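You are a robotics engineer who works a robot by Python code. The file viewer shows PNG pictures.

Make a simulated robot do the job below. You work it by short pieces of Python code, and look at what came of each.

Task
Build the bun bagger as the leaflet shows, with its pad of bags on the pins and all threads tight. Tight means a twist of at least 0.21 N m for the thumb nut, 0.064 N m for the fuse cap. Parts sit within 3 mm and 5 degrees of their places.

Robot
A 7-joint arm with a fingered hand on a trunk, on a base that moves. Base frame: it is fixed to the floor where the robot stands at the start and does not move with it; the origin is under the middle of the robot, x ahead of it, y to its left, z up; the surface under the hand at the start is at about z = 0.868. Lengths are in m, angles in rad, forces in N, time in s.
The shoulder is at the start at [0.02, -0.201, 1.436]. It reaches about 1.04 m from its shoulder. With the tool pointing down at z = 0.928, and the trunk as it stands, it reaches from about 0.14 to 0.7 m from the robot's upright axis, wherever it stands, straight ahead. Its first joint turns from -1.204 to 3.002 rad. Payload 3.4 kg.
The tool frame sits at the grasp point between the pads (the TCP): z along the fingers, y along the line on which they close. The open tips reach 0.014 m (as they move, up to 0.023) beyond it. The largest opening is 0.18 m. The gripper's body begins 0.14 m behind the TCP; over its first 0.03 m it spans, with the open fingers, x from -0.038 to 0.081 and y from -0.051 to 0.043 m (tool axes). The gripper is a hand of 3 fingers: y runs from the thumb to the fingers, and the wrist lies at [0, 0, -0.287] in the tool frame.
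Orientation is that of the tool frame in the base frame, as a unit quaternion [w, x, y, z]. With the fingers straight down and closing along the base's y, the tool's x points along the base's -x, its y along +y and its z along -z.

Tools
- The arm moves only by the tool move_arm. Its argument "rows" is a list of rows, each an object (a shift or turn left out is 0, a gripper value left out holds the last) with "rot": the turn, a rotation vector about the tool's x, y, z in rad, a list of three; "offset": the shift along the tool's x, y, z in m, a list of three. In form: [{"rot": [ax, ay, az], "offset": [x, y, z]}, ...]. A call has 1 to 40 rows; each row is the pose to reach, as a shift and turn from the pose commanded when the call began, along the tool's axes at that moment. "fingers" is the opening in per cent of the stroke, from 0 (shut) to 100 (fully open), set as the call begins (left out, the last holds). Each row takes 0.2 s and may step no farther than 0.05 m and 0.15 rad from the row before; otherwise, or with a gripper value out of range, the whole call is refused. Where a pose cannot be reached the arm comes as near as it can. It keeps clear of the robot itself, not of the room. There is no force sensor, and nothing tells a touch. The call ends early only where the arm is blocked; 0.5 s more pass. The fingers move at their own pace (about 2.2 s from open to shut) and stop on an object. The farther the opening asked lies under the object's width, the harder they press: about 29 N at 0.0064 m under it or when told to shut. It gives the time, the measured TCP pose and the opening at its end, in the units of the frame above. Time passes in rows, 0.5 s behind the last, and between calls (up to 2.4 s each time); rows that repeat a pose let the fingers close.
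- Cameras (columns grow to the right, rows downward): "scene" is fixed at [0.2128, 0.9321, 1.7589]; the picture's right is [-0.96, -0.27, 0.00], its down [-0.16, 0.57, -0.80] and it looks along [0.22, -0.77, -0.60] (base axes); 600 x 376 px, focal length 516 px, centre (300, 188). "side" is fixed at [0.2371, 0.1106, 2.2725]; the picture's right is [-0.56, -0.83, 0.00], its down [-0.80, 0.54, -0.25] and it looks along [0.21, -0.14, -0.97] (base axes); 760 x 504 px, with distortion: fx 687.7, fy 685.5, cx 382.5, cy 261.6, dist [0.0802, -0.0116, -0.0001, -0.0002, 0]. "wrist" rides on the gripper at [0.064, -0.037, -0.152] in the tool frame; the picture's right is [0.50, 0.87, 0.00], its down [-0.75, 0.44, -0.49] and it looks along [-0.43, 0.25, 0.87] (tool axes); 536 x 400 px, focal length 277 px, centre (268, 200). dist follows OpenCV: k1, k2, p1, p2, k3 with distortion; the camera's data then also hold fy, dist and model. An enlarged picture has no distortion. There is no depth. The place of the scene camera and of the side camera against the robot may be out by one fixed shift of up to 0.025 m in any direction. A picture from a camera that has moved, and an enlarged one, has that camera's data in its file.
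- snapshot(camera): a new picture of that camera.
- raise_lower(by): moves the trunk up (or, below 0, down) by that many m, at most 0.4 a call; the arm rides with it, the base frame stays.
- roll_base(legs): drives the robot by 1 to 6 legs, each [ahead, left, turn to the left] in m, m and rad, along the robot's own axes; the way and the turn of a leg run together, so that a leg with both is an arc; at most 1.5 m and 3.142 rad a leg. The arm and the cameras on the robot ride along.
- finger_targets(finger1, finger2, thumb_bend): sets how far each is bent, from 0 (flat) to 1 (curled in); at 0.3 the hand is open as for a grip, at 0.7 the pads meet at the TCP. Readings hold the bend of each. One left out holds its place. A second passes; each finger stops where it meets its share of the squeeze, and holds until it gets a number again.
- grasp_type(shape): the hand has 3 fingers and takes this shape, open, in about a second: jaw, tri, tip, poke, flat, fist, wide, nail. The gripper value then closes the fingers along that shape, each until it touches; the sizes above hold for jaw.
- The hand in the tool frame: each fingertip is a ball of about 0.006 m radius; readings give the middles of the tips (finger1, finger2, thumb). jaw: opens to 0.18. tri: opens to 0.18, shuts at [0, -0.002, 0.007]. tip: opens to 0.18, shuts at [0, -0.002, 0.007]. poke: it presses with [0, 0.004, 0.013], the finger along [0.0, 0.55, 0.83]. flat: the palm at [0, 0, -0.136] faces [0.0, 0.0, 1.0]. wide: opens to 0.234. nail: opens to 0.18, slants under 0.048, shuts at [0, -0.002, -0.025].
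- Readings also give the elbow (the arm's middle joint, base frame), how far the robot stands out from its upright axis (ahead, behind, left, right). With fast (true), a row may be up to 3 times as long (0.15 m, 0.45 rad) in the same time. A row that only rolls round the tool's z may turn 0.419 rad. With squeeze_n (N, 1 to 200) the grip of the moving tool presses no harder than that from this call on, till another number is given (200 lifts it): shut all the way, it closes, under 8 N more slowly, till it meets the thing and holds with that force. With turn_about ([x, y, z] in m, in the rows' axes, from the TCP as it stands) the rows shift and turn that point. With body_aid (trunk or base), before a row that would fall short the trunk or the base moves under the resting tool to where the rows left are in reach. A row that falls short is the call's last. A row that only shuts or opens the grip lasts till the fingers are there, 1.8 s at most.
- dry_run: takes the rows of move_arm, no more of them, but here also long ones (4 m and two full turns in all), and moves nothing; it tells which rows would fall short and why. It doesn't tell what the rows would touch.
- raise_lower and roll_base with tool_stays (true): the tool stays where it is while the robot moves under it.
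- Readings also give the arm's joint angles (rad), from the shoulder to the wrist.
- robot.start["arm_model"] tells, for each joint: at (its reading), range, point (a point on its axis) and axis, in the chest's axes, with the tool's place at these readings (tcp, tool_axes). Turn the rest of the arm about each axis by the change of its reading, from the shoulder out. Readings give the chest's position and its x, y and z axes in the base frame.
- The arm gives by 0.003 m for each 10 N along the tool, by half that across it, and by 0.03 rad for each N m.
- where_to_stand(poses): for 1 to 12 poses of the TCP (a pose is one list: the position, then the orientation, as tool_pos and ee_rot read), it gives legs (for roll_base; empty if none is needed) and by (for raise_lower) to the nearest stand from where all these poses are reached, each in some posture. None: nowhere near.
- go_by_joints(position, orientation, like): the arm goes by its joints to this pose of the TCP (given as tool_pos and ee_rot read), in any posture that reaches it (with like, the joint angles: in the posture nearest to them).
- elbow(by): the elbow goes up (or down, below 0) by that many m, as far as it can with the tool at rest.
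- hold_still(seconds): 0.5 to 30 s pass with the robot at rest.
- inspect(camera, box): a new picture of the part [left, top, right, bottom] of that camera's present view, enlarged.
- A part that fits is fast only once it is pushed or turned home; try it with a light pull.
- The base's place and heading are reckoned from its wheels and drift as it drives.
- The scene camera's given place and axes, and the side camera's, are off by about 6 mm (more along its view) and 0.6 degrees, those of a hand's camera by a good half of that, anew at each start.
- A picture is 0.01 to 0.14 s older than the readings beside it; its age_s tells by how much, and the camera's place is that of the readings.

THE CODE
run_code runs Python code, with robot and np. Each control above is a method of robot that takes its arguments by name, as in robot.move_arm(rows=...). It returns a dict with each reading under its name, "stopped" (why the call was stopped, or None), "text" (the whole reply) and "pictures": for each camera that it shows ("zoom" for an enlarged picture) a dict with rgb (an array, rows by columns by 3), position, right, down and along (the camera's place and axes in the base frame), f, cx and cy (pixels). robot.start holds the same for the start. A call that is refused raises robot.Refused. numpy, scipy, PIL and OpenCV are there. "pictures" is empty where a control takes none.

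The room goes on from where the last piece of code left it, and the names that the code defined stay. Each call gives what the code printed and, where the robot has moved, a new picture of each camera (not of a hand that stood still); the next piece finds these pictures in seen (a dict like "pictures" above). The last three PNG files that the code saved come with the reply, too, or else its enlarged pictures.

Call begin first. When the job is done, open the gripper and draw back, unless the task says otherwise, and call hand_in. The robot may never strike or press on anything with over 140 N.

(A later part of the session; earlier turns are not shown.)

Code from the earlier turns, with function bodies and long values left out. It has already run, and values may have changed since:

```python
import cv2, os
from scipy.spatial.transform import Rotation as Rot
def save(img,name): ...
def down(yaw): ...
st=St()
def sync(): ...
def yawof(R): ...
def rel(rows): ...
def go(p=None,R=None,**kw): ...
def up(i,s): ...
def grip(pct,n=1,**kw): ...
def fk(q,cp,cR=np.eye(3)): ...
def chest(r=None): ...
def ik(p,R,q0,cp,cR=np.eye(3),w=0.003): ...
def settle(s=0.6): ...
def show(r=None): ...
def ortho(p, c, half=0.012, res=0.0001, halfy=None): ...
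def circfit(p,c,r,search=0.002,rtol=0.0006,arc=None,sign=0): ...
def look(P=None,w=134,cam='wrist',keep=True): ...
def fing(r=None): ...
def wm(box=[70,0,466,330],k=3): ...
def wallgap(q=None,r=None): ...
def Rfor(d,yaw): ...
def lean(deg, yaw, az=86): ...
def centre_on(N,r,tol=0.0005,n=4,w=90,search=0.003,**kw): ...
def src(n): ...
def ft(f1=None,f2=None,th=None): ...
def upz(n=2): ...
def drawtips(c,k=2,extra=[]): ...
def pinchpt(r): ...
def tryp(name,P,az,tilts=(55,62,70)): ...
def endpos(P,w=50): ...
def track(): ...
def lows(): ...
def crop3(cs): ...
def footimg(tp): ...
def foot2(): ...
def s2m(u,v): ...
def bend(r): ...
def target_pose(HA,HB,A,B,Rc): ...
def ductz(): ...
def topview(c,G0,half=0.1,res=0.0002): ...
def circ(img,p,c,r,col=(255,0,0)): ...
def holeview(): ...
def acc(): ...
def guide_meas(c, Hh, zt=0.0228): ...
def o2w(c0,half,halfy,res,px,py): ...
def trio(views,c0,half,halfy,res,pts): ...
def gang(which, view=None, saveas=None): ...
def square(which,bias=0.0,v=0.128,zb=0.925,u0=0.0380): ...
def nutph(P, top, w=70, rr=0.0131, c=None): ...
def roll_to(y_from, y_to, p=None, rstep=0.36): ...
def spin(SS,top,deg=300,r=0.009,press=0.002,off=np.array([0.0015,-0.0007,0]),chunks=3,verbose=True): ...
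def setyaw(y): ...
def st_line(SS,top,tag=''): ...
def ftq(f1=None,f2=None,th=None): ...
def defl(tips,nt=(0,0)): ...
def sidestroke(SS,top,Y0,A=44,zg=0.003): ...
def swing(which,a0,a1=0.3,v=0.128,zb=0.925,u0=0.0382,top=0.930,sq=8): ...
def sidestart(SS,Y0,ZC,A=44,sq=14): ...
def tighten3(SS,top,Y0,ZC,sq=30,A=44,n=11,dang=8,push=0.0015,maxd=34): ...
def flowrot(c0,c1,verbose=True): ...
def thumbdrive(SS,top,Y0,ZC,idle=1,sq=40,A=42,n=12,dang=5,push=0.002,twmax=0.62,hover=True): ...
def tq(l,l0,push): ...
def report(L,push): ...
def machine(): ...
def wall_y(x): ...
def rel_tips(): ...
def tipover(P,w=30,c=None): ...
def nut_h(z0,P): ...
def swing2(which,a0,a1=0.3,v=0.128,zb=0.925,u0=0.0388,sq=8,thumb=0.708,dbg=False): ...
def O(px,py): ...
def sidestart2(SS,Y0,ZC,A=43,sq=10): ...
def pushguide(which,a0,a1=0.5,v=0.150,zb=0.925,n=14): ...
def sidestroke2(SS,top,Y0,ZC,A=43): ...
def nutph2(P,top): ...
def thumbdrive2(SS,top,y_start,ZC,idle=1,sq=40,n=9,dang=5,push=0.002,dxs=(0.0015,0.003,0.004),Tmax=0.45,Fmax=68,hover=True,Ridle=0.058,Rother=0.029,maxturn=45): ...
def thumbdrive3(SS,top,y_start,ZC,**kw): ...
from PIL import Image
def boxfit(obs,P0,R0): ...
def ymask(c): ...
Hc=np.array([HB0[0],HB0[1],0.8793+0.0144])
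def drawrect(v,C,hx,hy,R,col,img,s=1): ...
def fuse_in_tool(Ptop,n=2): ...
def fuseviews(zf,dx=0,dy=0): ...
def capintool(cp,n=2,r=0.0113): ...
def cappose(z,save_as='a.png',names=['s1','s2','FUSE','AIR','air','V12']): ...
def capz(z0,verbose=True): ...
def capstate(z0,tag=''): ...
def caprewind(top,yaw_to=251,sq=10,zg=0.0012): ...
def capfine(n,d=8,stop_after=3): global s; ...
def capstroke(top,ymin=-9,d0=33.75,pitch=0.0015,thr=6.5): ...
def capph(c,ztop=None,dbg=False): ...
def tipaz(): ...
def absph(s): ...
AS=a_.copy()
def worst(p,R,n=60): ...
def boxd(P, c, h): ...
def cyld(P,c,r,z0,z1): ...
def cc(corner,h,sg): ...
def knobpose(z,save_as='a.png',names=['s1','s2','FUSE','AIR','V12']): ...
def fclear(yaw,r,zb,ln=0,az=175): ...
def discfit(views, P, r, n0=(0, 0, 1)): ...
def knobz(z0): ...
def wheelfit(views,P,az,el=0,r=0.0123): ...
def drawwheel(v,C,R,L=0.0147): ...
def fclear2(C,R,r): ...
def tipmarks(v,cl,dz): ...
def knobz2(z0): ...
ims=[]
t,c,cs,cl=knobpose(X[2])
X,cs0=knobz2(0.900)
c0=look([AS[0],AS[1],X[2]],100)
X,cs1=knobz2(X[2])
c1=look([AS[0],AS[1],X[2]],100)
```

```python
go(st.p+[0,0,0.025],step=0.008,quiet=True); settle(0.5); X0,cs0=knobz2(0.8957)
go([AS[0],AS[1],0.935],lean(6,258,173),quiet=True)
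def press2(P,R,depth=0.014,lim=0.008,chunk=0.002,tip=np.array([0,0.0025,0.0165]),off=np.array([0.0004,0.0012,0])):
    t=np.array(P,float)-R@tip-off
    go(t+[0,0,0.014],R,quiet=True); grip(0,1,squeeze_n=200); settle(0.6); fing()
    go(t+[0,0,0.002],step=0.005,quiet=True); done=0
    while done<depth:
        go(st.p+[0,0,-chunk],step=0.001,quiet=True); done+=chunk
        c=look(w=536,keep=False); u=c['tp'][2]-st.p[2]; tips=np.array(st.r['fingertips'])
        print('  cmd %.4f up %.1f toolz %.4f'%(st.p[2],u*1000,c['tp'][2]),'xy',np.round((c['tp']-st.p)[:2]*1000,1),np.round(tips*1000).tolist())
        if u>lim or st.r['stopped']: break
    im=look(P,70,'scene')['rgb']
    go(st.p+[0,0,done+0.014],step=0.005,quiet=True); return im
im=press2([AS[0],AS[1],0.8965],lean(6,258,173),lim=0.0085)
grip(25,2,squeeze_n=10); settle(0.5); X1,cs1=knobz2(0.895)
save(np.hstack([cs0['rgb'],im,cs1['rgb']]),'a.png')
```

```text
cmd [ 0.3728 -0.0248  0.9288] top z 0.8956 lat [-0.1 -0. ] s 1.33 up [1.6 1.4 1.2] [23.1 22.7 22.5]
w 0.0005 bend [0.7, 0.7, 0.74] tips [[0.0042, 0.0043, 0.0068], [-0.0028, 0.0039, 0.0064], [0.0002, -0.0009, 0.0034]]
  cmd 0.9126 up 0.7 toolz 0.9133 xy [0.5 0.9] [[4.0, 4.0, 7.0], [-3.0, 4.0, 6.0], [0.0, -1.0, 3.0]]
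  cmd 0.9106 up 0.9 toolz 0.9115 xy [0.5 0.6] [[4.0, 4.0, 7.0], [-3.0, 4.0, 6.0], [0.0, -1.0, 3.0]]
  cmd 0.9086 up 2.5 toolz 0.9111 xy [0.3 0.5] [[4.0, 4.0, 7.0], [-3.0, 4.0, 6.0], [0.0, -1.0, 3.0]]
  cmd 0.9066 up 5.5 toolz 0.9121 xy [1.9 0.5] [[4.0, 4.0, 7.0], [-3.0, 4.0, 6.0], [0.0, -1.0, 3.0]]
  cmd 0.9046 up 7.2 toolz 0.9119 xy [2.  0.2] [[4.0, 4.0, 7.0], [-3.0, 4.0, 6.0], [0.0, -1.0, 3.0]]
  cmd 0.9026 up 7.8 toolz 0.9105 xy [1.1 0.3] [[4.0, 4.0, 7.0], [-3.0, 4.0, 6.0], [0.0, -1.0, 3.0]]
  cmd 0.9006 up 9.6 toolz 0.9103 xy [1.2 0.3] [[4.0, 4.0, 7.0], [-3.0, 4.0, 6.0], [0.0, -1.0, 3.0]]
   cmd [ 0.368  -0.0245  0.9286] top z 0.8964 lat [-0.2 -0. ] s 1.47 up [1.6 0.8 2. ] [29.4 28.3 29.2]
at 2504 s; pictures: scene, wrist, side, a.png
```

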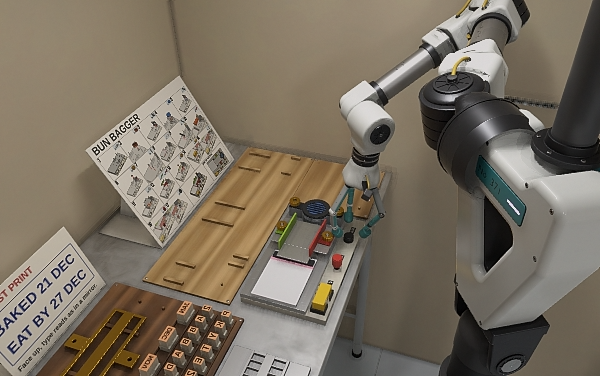

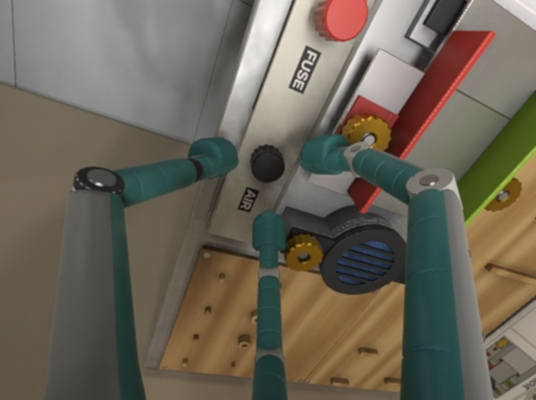

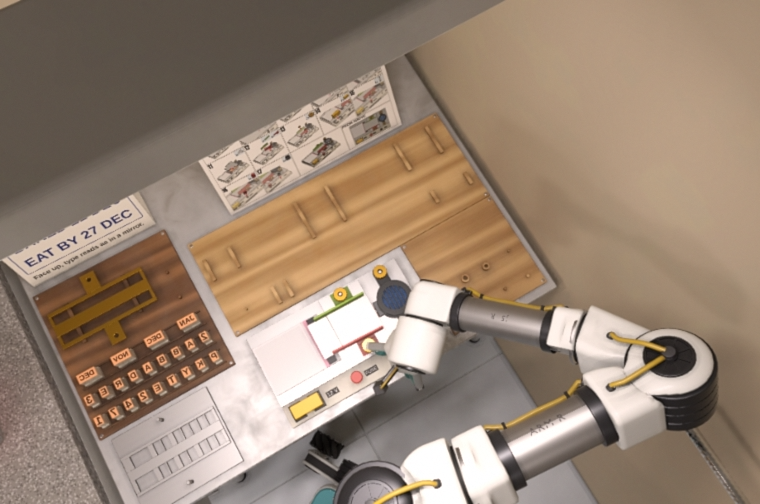

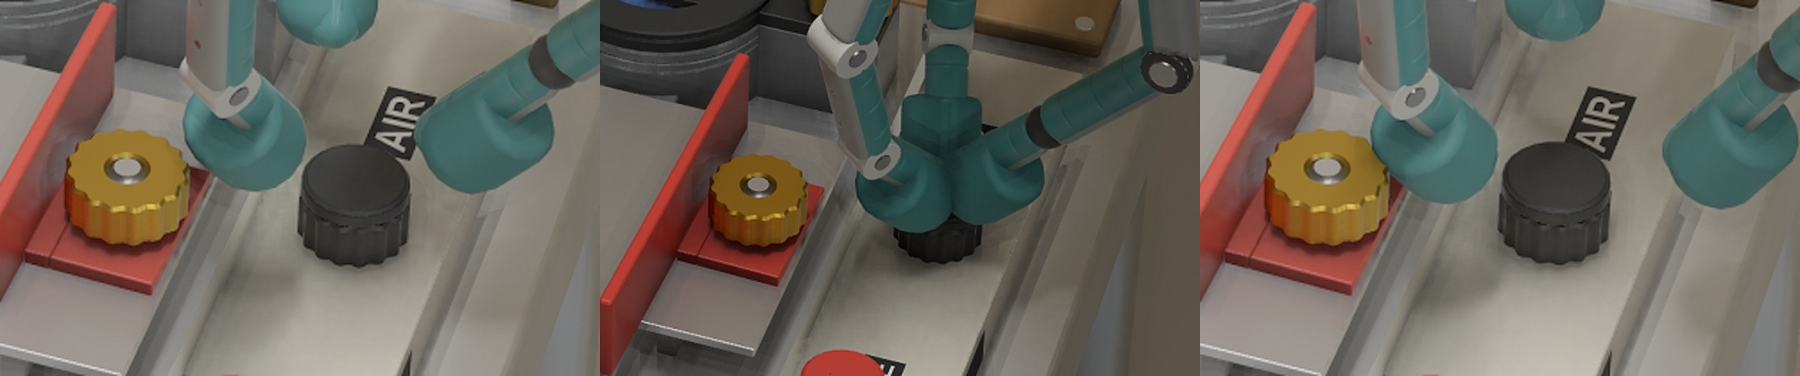

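```python
Rs=lean(12,263,173)
go([0.3713,-0.0250,0.925],Rs,quiet=True,fingers=17,squeeze_n=3); go([0.3713,-0.0250,0.905],step=0.008,quiet=True); go([0.3713,-0.0250,0.8988],step=0.002,quiet=True); settle(0.5)
X,a0=knobz2(0.8964)
grip(0,2,squeeze_n=3); settle(0.6); fing(); X,a1=knobz2(0.8964)
ims=[a0['rgb'][:,150:550],a1['rgb'][:,150:550]]
for k in range(2):
    go(st.p+[0,0,0.0015],step=0.001,quiet=True); settle(0.5); X,a=knobz2(X[2]); ims.append(a['rgb'][:,150:550]); fing()
save(np.hstack(ims),'a.png')
```

```text
cmd [ 0.3713 -0.025   0.8988] top z 0.8965 lat [-0.3 -0. ] s 1.17 up [1.  2.2 1.2] [22.  21.2 22.1]
w 0.0197 bend [0.66, 0.65, 0.65] tips [[0.0137, 0.0079, 0.0083], [-0.0151, 0.0094, 0.0078], [0.0008, -0.0183, 0.0081]]
   cmd [ 0.3713 -0.025   0.8988] top z 0.8965 lat [-0.3 -0.1] s 1.26 up [0.3 2.  1.3] [15.8 17.8 18.3]
   cmd [ 0.3713 -0.025   0.9003] top z 0.8965 lat [-0.2 -0. ] s 1.23 up [0.7 0.6 0.2] [15.7 17.8 18.3]
w 0.0197 bend [0.65, 0.65, 0.65] tips [[0.0132, 0.0085, 0.0077], [-0.0151, 0.0094, 0.0078], [0.0008, -0.0183, 0.0081]]
   cmd [ 0.3713 -0.025   0.9018] top z 0.8965 lat [-0.3 -0.1] s 1.20 up [-0.3  1.7 -0.1] [16.4 17.1 18.3]
w 0.0185 bend [0.66, 0.65, 0.66] tips [[0.0145, 0.0077, 0.0081], [-0.0149, 0.0084, 0.008], [0.0008, -0.0183, 0.0081]]
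at 2512 s; pictures: scene, wrist, side, a.png
```

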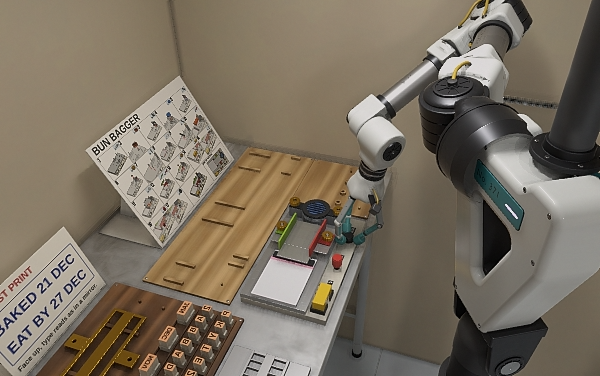

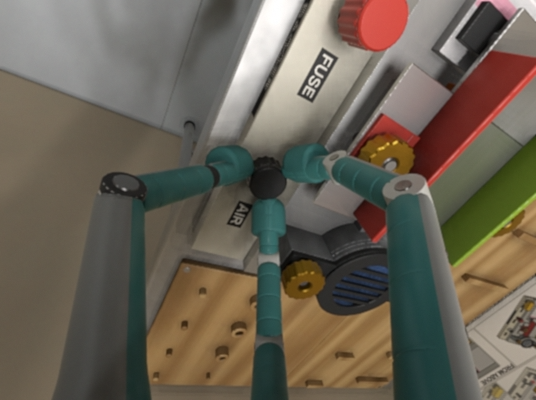

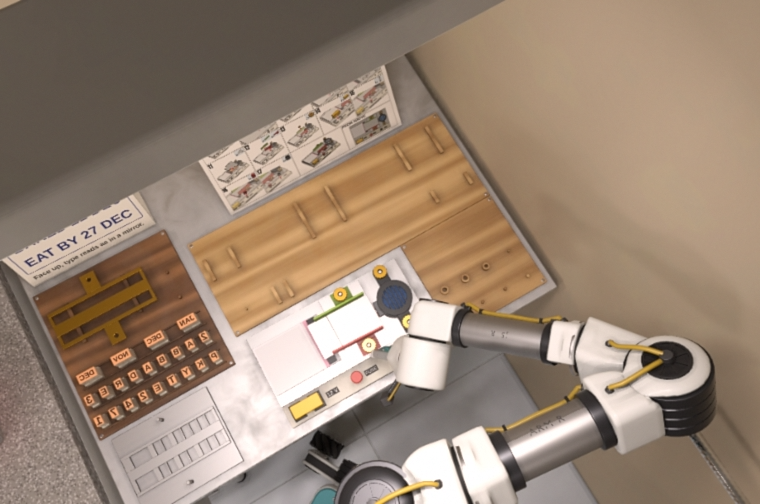

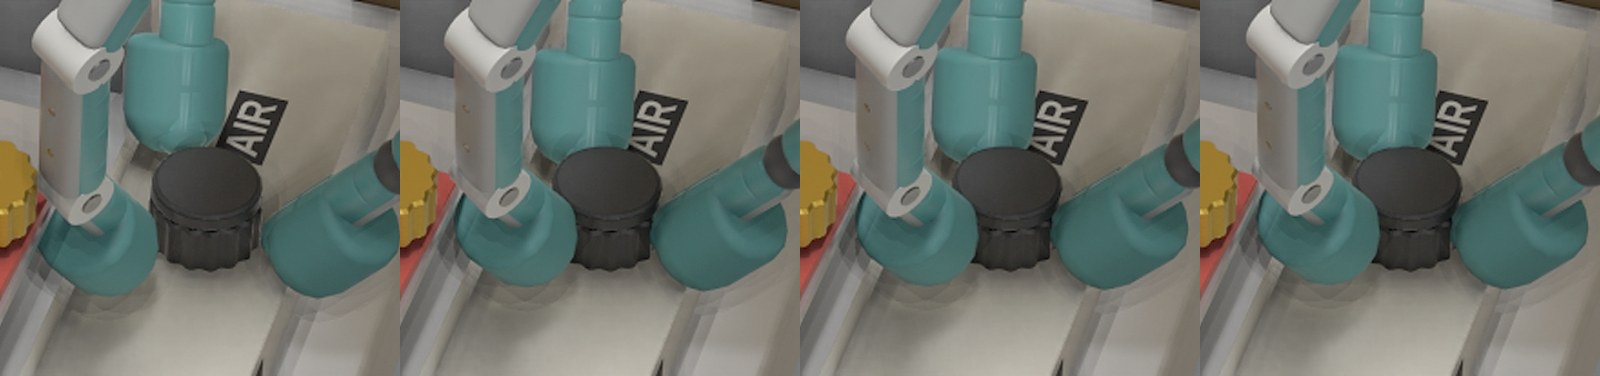

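```python
go(st.p+[0,0,-0.002],quiet=True); grip(18,2); settle(0.5); fing()
go(st.p+[0,0,0.006],step=0.003,quiet=True); settle(0.5); X,a=knobz2(0.8964)
go(st.p+[0,0,0.03],step=0.01,quiet=True); go([AS[0],AS[1],0.975],down(220),quiet=True); X,a=knobz2(0.8964)
Rb=down(175.4); Tb=Hc+[0,0,0.0144]-0.012*Rb[:,1]+[-0.0008,-0.001,0.0005]
dr=robot.dry_run(rows=rel([(np.array([Tb[0],Tb[1],0.975]),Rb),(Tb,Rb)])); print(dr['text'])
go([Tb[0],Tb[1],0.975],Rb,quiet=True,fingers=28); go(Tb+[0,0,0.025],step=0.02,quiet=True); settle(0.6); show()
c=wm([0,0,536,400],2); save(topview(c,Hc+[0,0,0.0144],0.07,0.0002),'a.png')
```

```text
w 0.0333 bend [0.63, 0.63, 0.62] tips [[0.0181, 0.0105, 0.007], [-0.019, 0.0111, 0.0077], [0.0004, -0.0236, 0.007]]
   cmd [ 0.3713 -0.025   0.9058] top z 0.8964 lat [-0.1 -0. ] s 1.26 up [0.8 0.8 0.3] [20.9 22.  23.6]
   cmd [ 0.3726 -0.024   0.975 ] top z 0.8964 lat [-0.2 -0. ] s 1.38 up [0.2 0.4 1.1] [20.9 22.  23.6]
would fall short: row 1, 2 (row 1: joint 4 at its end (1 is at the shoulder); short by 0.133 m and 0.471 rad; another posture of the arm reaches the last pose; with body_aid the robot looks for a place from which the rows are in reach)
fingertips at the last pose, as now bent (base frame): [[0.407, 0.185, 0.902], [0.369, 0.188, 0.902], [0.391, 0.22, 0.902]]
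t 2524.5 p [0.3816 0.0809 0.9333] yaw 198.6 z [-0.002  0.002 -1.   ] w 0.0517 err [  -8.  -114.6   -0.3] rerr [ 0.12  0.11 23.24] q [ 0.    1.98 -0.76  2.48 -1.94  0.8  -0.52] elb [ 0.37 -0.16  1.48]
at 2525 s; pictures: scene, wrist, side, a.png
```

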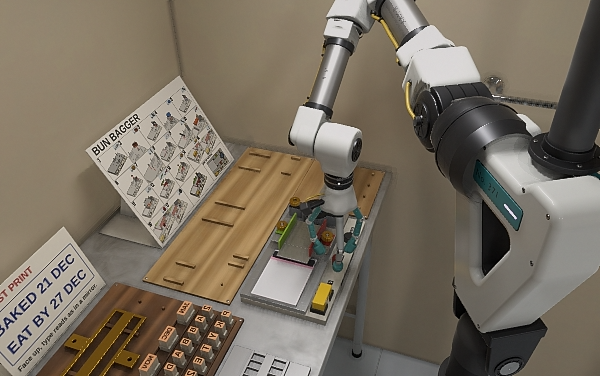

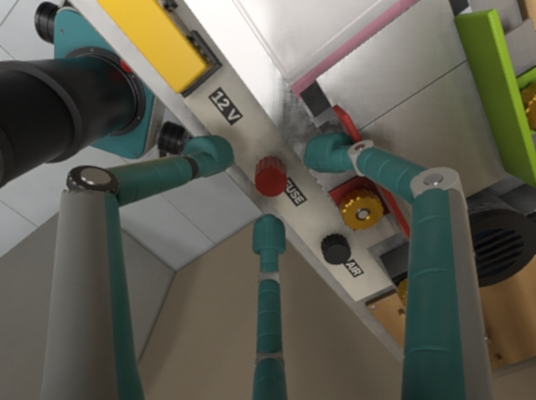

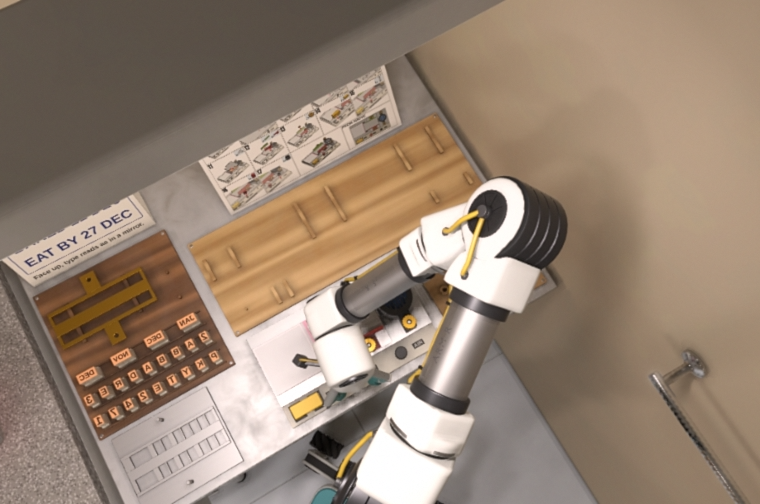

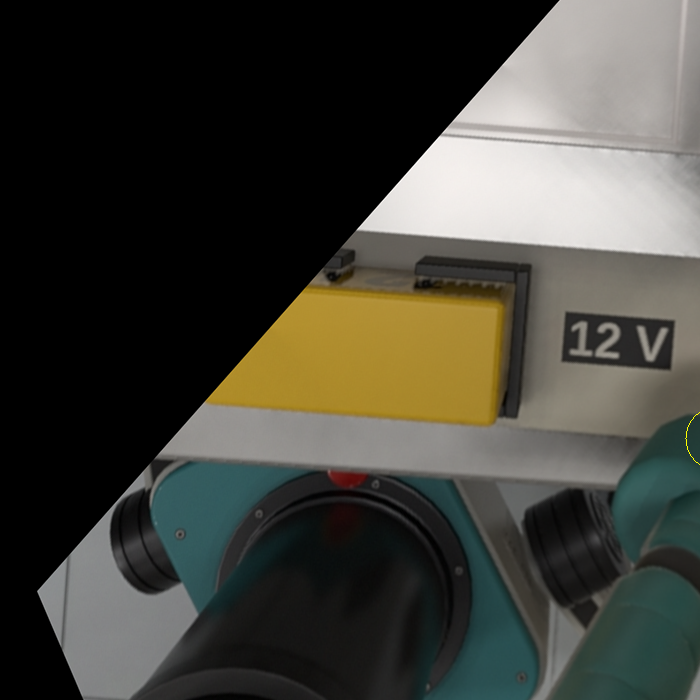

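```python
fing(); sync(); print(st.p,yawof(st.R))
i0=look([0.43,0.07,0.935],70,'scene')['rgb']; i1=look([0.43,0.075,0.945],140)['rgb'][:376]
r=go(st.p+[0,0,0.04],step=0.01,quiet=True); print(r['text'][:300]); settle(0.5); show()
save(np.hstack([i0,i1]),'a.png')
```

```text
w 0.0517 bend [0.59, 0.59, 0.58] tips [[0.0265, 0.0164, 0.0069], [-0.027, 0.0158, 0.0069], [0.0, -0.0323, 0.0068]]
[0.3816 0.0809 0.9333] -161.35777004465345
clock: 2525.8
tool_pos: [0.3816, 0.081, 0.9734]
ee_rot: [-0.001, 0.987, 0.162, -0.001]
width: 0.0517
shape: jaw
bend: [0.59, 0.59, 0.58]
fingertips: [[0.0265, 0.0164, 0.0069], [-0.027, 0.0158, 0.0069], [0.0, -0.0323, 0.0068]]
joint angles: [0.073, 2.122, -0.777, 2.525, -1.791, 0.738, -0.62]
elbow: [
t 2526.3 p [0.3819 0.081  0.9733] yaw 198.6 z [-0.002  0.002 -1.   ] w 0.0517 err [0.3 0.1 0. ] rerr [0. 0. 0.] q [ 0.07  2.12 -0.78  2.52 -1.79  0.74 -0.62] elb [ 0.35 -0.14  1.53]
at 2526 s; pictures: scene, wrist, side, a.png
```

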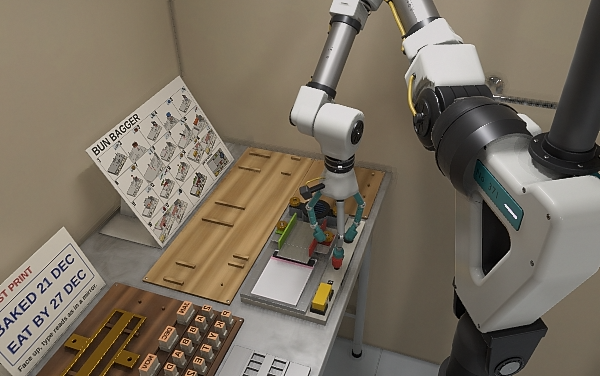

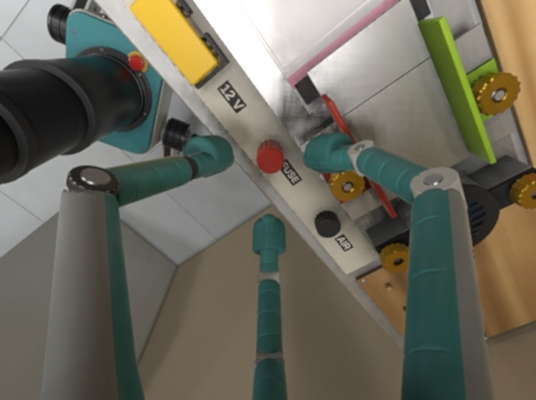

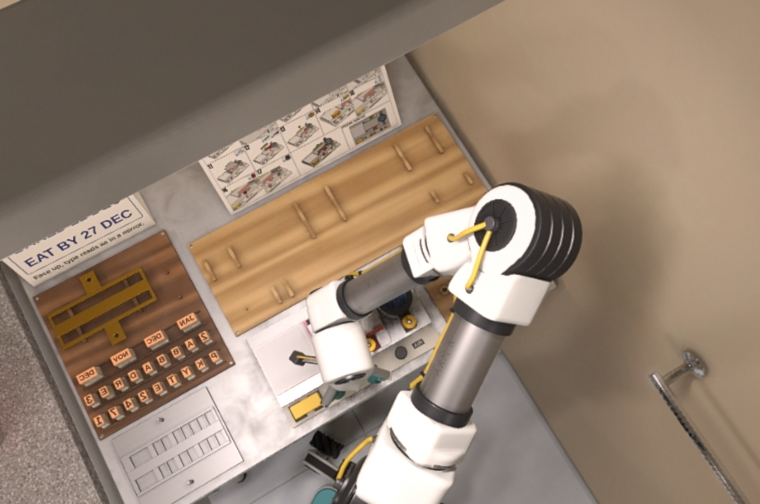

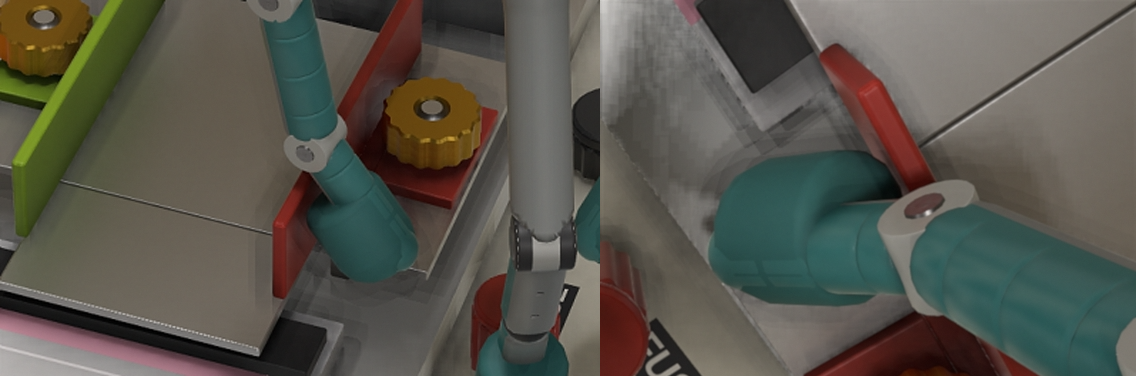

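```python
r=go([0.47,0.0,1.05],down(170),quiet=True); settle(0.5); show(); print('short' in r['text'])
gang('r'); gang('g')
qa=np.array(st.r['joint angles']); pt=np.array([0.46,0.05,1.05]); Rt=down(170)
qb,e=ik(pt,Rt,np.array([-0.55,1.1,0.3,2.35,-2.1,1.6,-0.5]),*chest(),w=0.003); print(np.round(qb,2),e)
for s_ in np.linspace(0,1,9):
    q=qa+(qb-qa)*s_; p_,R_,pts,_=fk(q,*chest()); print(np.round(p_,3),'elb',np.round(pts[3],2),wallgap(q))
```

```text
t 2528.3 p [0.4696 0.0016 1.0498] yaw 170.0 z [-0.004  0.004 -1.   ] w 0.0517 err [-0.4  1.6 -0.2] rerr [0.25 0.21 0.02] q [ 0.3   2.36 -1.    2.26 -1.16  0.73 -0.95] elb [ 0.26 -0.13  1.6 ] 
False
guide r angle -1.83  wall centre u -39.1 n 106 v range [ 52. 157.]
guide g angle -0.35  wall centre u 37.6 n 87 v range [ 52. 158.]
[-0.65  1.02  0.94  2.31 -1.77  2.01 -0.64] 5.087906673700781e-05
[0.464 0.003 1.052] elb [ 0.26 -0.14  1.59] {'house': 0.29, 'elbow': 0.136, 'palm': 0.35, 'cam': 0.417, 'knuck': 0.353}
[0.451 0.062 1.035] elb [ 0.31 -0.15  1.55] {'house': 0.355, 'elbow': 0.129, 'palm': 0.409, 'cam': 0.492, 'knuck': 0.411}
[0.44  0.11  1.026] elb [ 0.35 -0.16  1.5 ] {'house': 0.414, 'elbow': 0.123, 'palm': 0.457, 'cam': 0.552, 'knuck': 0.449}
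[0.436 0.146 1.024] elb [ 0.38 -0.17  1.45] {'house': 0.458, 'elbow': 0.116, 'palm': 0.492, 'cam': 0.593, 'knuck': 0.479}
[0.44  0.169 1.029] elb [ 0.39 -0.18  1.39] {'house': 0.481, 'elbow': 0.109, 'palm': 0.512, 'cam': 0.615, 'knuck': 0.498}
[0.451 0.175 1.036] elb [ 0.38 -0.18  1.33] {'house': 0.479, 'elbow': 0.1, 'palm': 0.513, 'cam': 0.615, 'knuck': 0.504}
[0.464 0.157 1.043] elb [ 0.35 -0.19  1.27] {'house': 0.452, 'elbow': 0.091, 'palm': 0.495, 'cam': 0.59, 'knuck': 0.491}
[0.471 0.115 1.048] elb [ 0.31 -0.2   1.23] {'house': 0.405, 'elbow': 0.082, 'palm': 0.455, 'cam': 0.539, 'knuck': 0.459}
[0.46 0.05 1.05] elb [ 0.25 -0.2   1.19] {'house': 0.345, 'elbow': 0.075, 'palm': 0.397, 'cam': 0.464, 'knuck': 0.4}
at 2528 s; pictures: scene, wrist, side, 6646_zoom.png, 6647_zoom.png
```

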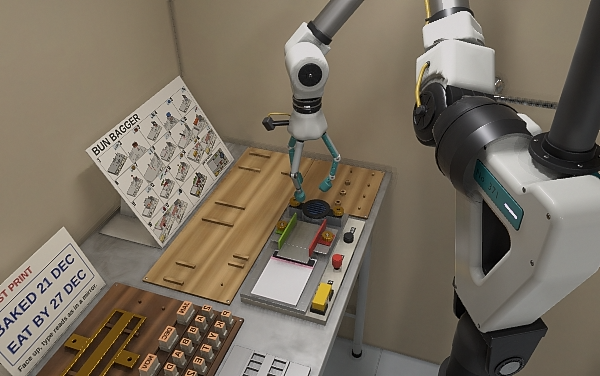

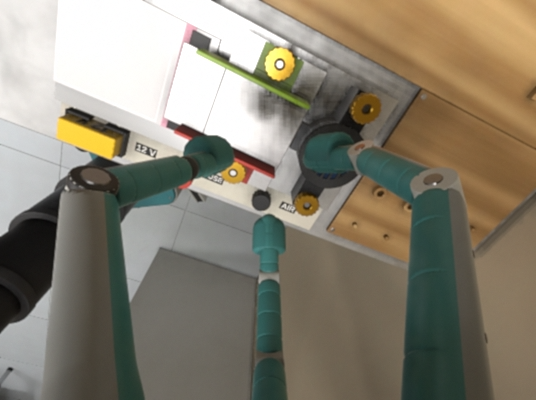

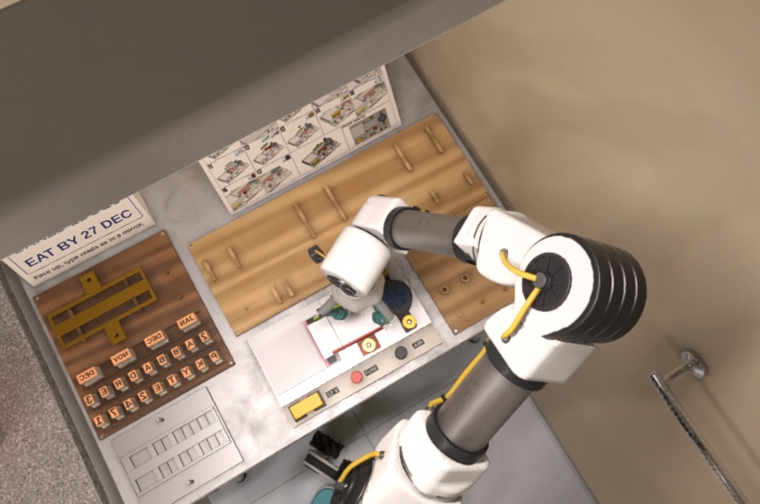

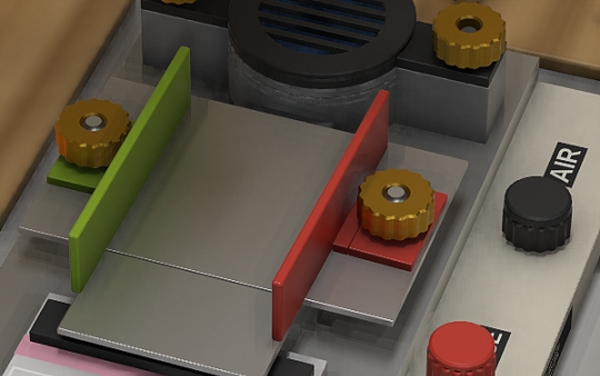

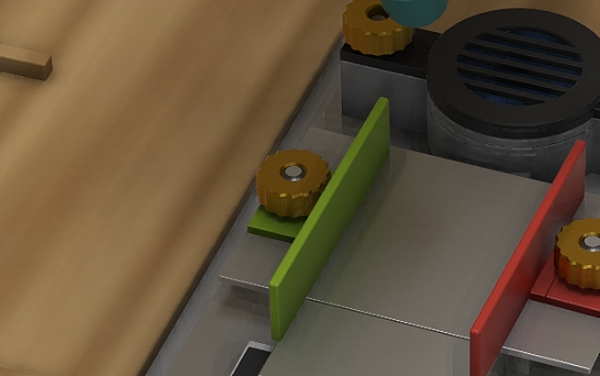

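```python
qq=Rot.from_matrix(Rt).as_quat(); 
st.r=robot.go_by_joints(position=[float(x) for x in pt],orientation=[float(qq[3]),float(qq[0]),float(qq[1]),float(qq[2])],like=[float(x) for x in qb]); print(st.r['stopped']); settle(0.5); sync(); show(); print(wallgap())
Rb=down(175.4)
dr=robot.dry_run(rows=rel([(np.array([0.43,0.12,0.975]),Rb),(np.array([Tb[0],Tb[1],0.945]),Rb),(Tb,Rb)])); print(dr['text'])
Rb2=down(-4.6+360); Tb2=Hc+[0,0,0.0144]-0.012*Rb2[:,1]+[-0.0008,-0.001,0.0005]
dr=robot.dry_run(rows=rel([(np.array([0.43,0.10,0.975]),down(90)),(np.array([Tb2[0],Tb2[1],0.945]),Rb2),(Tb2,Rb2)])); print(dr['text'])
```

```text
None
t 2533.3 p [0.4606 0.0498 1.0501] yaw 169.9 z [-0.004  0.002 -1.   ] w 0.0517 err [0. 0. 0.] rerr [0. 0. 0.] q [-0.82  1.08  1.04  2.33 -1.71  1.91 -0.6 ] elb [ 0.25 -0.21  1.23] 
{'house': 0.348, 'elbow': 0.061, 'palm': 0.399, 'cam': 0.466, 'knuck': 0.402}
every row is in reach
fingertips at the last pose, as now bent (base frame): [[0.415, 0.177, 0.901], [0.361, 0.181, 0.901], [0.392, 0.227, 0.901]]
every row is in reach
fingertips at the last pose, as now bent (base frame): [[0.362, 0.189, 0.901], [0.416, 0.185, 0.901], [0.385, 0.139, 0.901]]
at 2533 s; pictures: scene, wrist, side
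```

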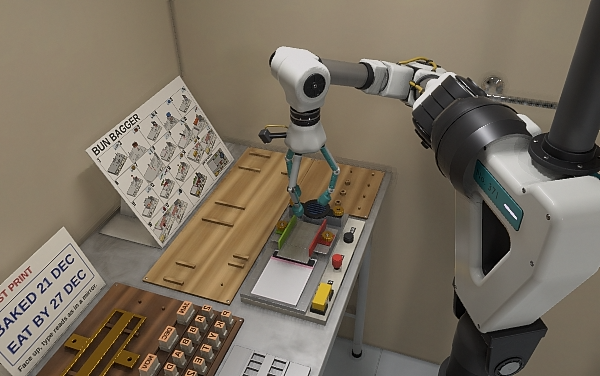

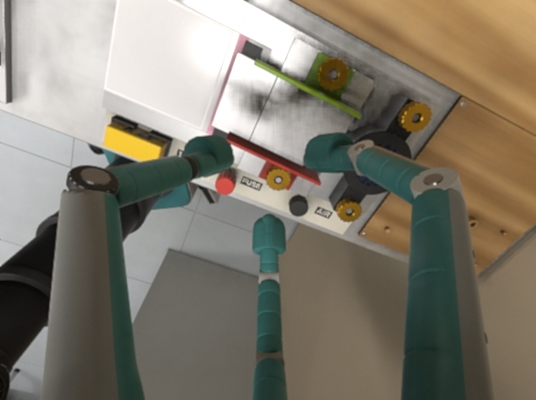

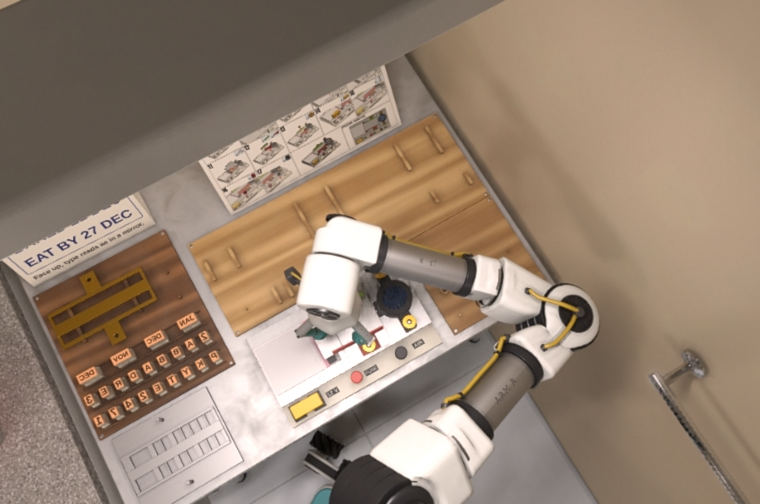

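```python
def gs(p,R=None,**kw):
    r=go(p,R,quiet=True,**kw); e=np.linalg.norm(np.array(r['tool_pos'])-np.array(p,float))
    if e>0.006 or r['stopped']: sync(); raise RuntimeError('fell short %.3f %s'%(e,r['stopped']))
    return r
Tb2=Hc+[0,0,0.0144]-0.0135*Rb2[:,1]+[-0.0008,-0.001,0.001]
gs([0.43,0.10,0.975],down(90),fingers=24,squeeze_n=4); gs([0.41,0.15,0.965],down(40)); gs([Tb2[0],Tb2[1],0.945],Rb2); gs(Tb2+[0,0,0.016],step=0.01); gs(Tb2,step=0.005); settle(0.5)
def batimg(): return look(Hc,60,'scene')['rgb']
def shift(a,b,box):
    x0,y0,x1,y1=box; g=lambda i:cv2.cvtColor(i[y0:y1,x0:x1],cv2.COLOR_RGB2GRAY).astype(np.float32)
    r=cv2.matchTemplate(cv2.cvtColor(b[y0-12:y1+12,x0-12:x1+12],cv2.COLOR_RGB2GRAY).astype(np.float32),g(a),cv2.TM_CCOEFF_NORMED); r=cv2.resize(r,None,fx=8,fy=8,interpolation=cv2.INTER_CUBIC); m=cv2.minMaxLoc(r)
    return np.round((np.array(m[3])+0.5)/8-0.5-12,2),round(m[1],2)
b0=batimg(); grip(0,2,squeeze_n=4); settle(0.6); fing(); b1=batimg(); print(shift(b0,b1,(250,235,395,298)),upz()*1000)
ims=[b0[:,150:550],b1[:,150:550]]
for k in range(2):
    go(st.p+[0,0,0.001],quiet=True); settle(0.5); b=batimg(); sh=shift(b0,b,(250,235,395,298)); print(sh,upz()*1000); ims.append(b[:,150:550])
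    if abs(sh[0][1])>2: break
save(np.hstack(ims),'a.png'); fing()
```

```text
w 0.0264 bend [0.64, 0.64, 0.64] tips [[0.0173, 0.0098, 0.0075], [-0.018, 0.0098, 0.0063], [-0.0005, -0.0187, 0.007]]
(array([ 0.06, -0.06]), 0.99) [ 1.26370238 -0.65975584 -1.07309591]
(array([ 0.06, -0.06]), 0.99) [ 1.17217636 -0.83909379 -1.76497908]
(array([ 0.06, -0.06]), 0.99) [ 1.4809818  -0.74333981 -2.60633969]
w 0.0264 bend [0.64, 0.64, 0.64] tips [[0.0173, 0.0098, 0.0075], [-0.018, 0.0098, 0.0063], [-0.0005, -0.0187, 0.007]]
at 2548 s; pictures: scene, wrist, side, a.png
```

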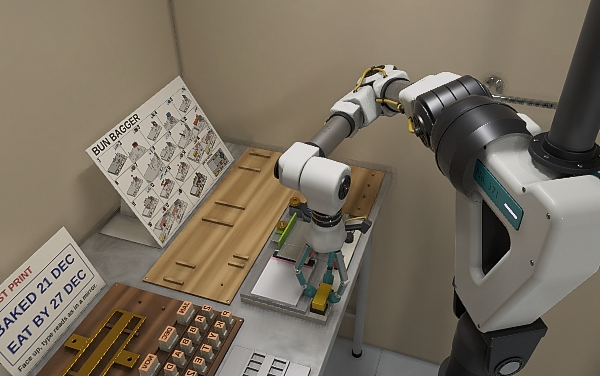

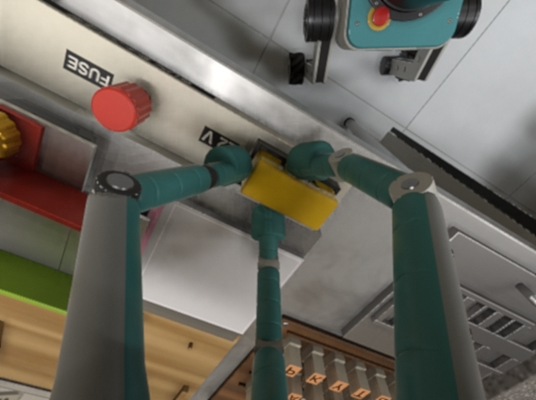

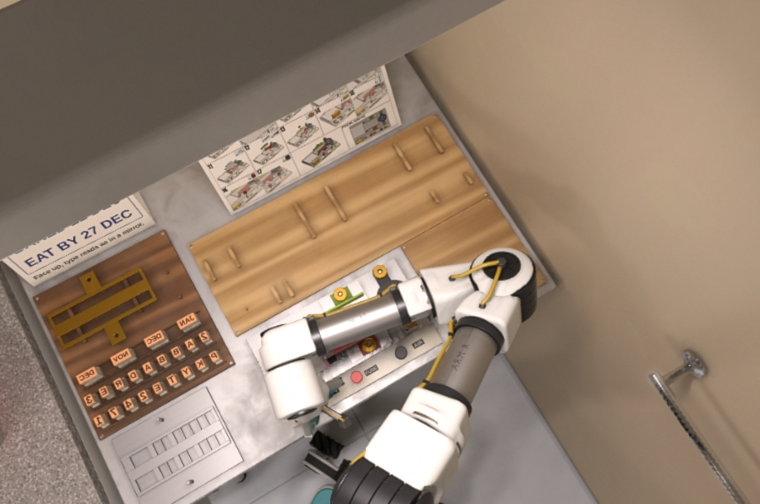

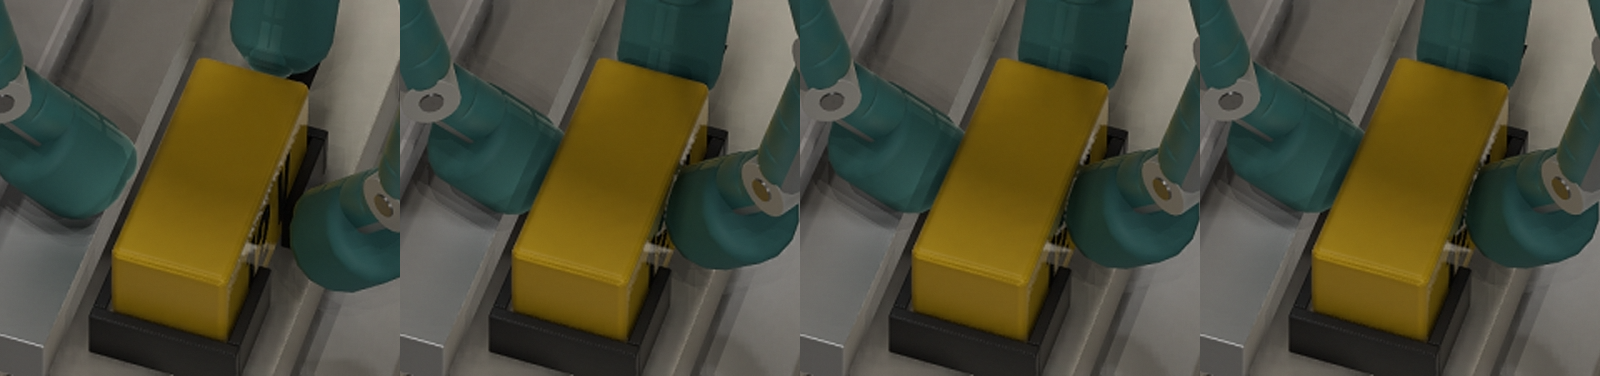

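```python
go(st.p+[0,0,-0.002],quiet=True); grip(24,2); settle(0.5); fing()
gs(st.p+[0,0,0.006],step=0.003); settle(0.5); print(shift(b0,batimg(),(250,235,395,298)))
gs(st.p+[0,0,0.035],step=0.015); gs([0.42,0.13,0.975],down(50)); gs([0.47,0.05,1.0],down(120),fingers=45); show()
import os,glob
fs=sorted(glob.glob('*_zoom.png'),key=lambda f:int(f.split('_')[0])); print(os.getcwd(),len(fs),fs[:3],fs[-3:])
if fs: print(Image.open(fs[-1]).info)
```

```text
w 0.0418 bend [0.6, 0.6, 0.61] tips [[0.0253, 0.014, 0.0076], [-0.0247, 0.0141, 0.0076], [-0.0005, -0.0279, 0.007]]
(array([0.06, 0.06]), 0.99)
t 2557.6 p [0.4689 0.0504 1.0013] yaw 120.3 z [ 0.001  0.002 -1.   ] w 0.0799 err [-1.1  0.4  1.3] rerr [ 0.1  -0.06  0.25] q [ 0.13  2.19 -0.8   2.29 -1.4   0.72  0.28] elb [ 0.33 -0.14  1.56] 
/workdir/runs/start0 0 [] []
at 2558 s; pictures: scene, wrist, side, 6682_zoom.png
```

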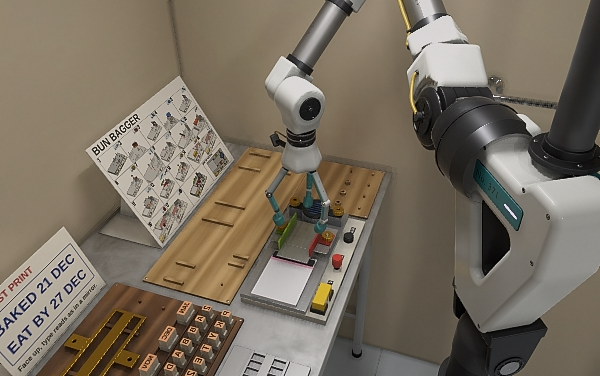

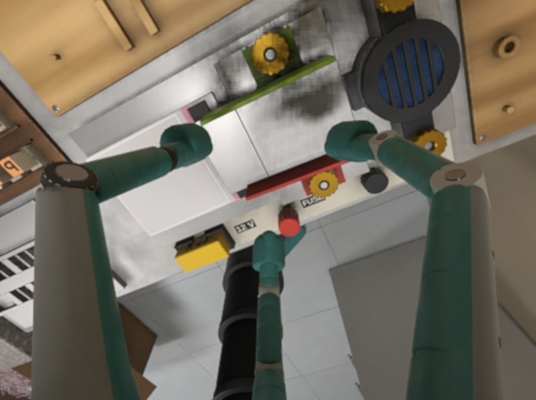

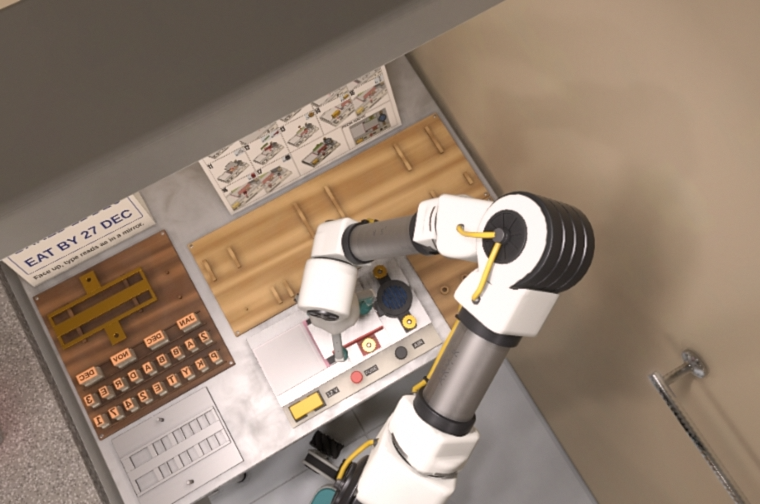

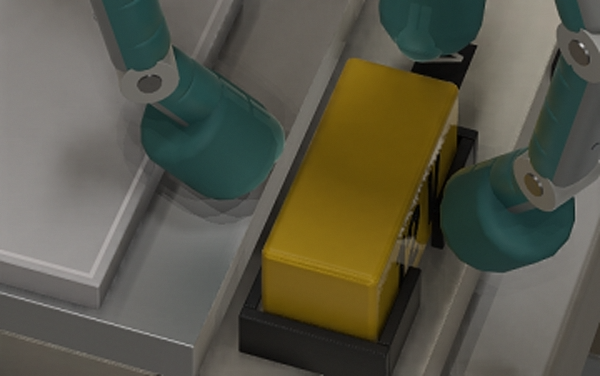

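```python
gs([0.60,-0.10,1.02],down(20)); gs([0.68,-0.13,1.02],down(-4)); settle(0.7); show(); print(wallgap())
lf=look([0.822,-0.20,0.905],190); lf2=look([0.822,-0.12,0.905],190)
save(np.hstack([np.rot90(lf2['rgb'],2),np.rot90(lf['rgb'],2)]),'a.png')
gs([0.60,-0.20,1.02],down(60)); gs([0.52,-0.24,1.03],lean(6,120)); settle(0.7); show(); print(wallgap())
sd=look([0.47,0.05,0.90],230,'side'); o=ortho(sd,np.array([0.46,0.055,0.90]),0.13,0.0003,0.20); save(o,'b.png')
sc=look([0.46,0.05,0.90],190,'scene'); save(up(sc['rgb'],2),'c.png')
```

```text
t 2563.7 p [ 0.6802 -0.1293  1.0206] yaw 356.1 z [ 0.004 -0.    -1.   ] w 0.08 err [0.2 0.7 0.6] rerr [-0.01 -0.23  0.1 ] q [-0.2   2.15 -0.77  1.48 -0.65  0.83  1.46] elb [ 0.39 -0.12  1.53] 
{'house': 0.182, 'elbow': 0.161, 'palm': 0.235, 'cam': 0.224, 'knuck': 0.203}
t 2570.0 p [ 0.5212 -0.241   1.0323] yaw 119.8 z [-0.004 -0.106 -0.994] w 0.08 err [ 1.2 -1.   2.3] rerr [-0.12 -0.23 -0.36] q [ 0.54  2.25 -1.36  1.72 -1.09  0.87 -0.65] elb [ 0.23 -0.18  1.54] 
{'house': 0.091, 'elbow': 0.087, 'palm': 0.129, 'cam': 0.124, 'knuck': 0.09}
at 2570 s; pictures: scene, wrist, side, a.png, b.png, c.png
```

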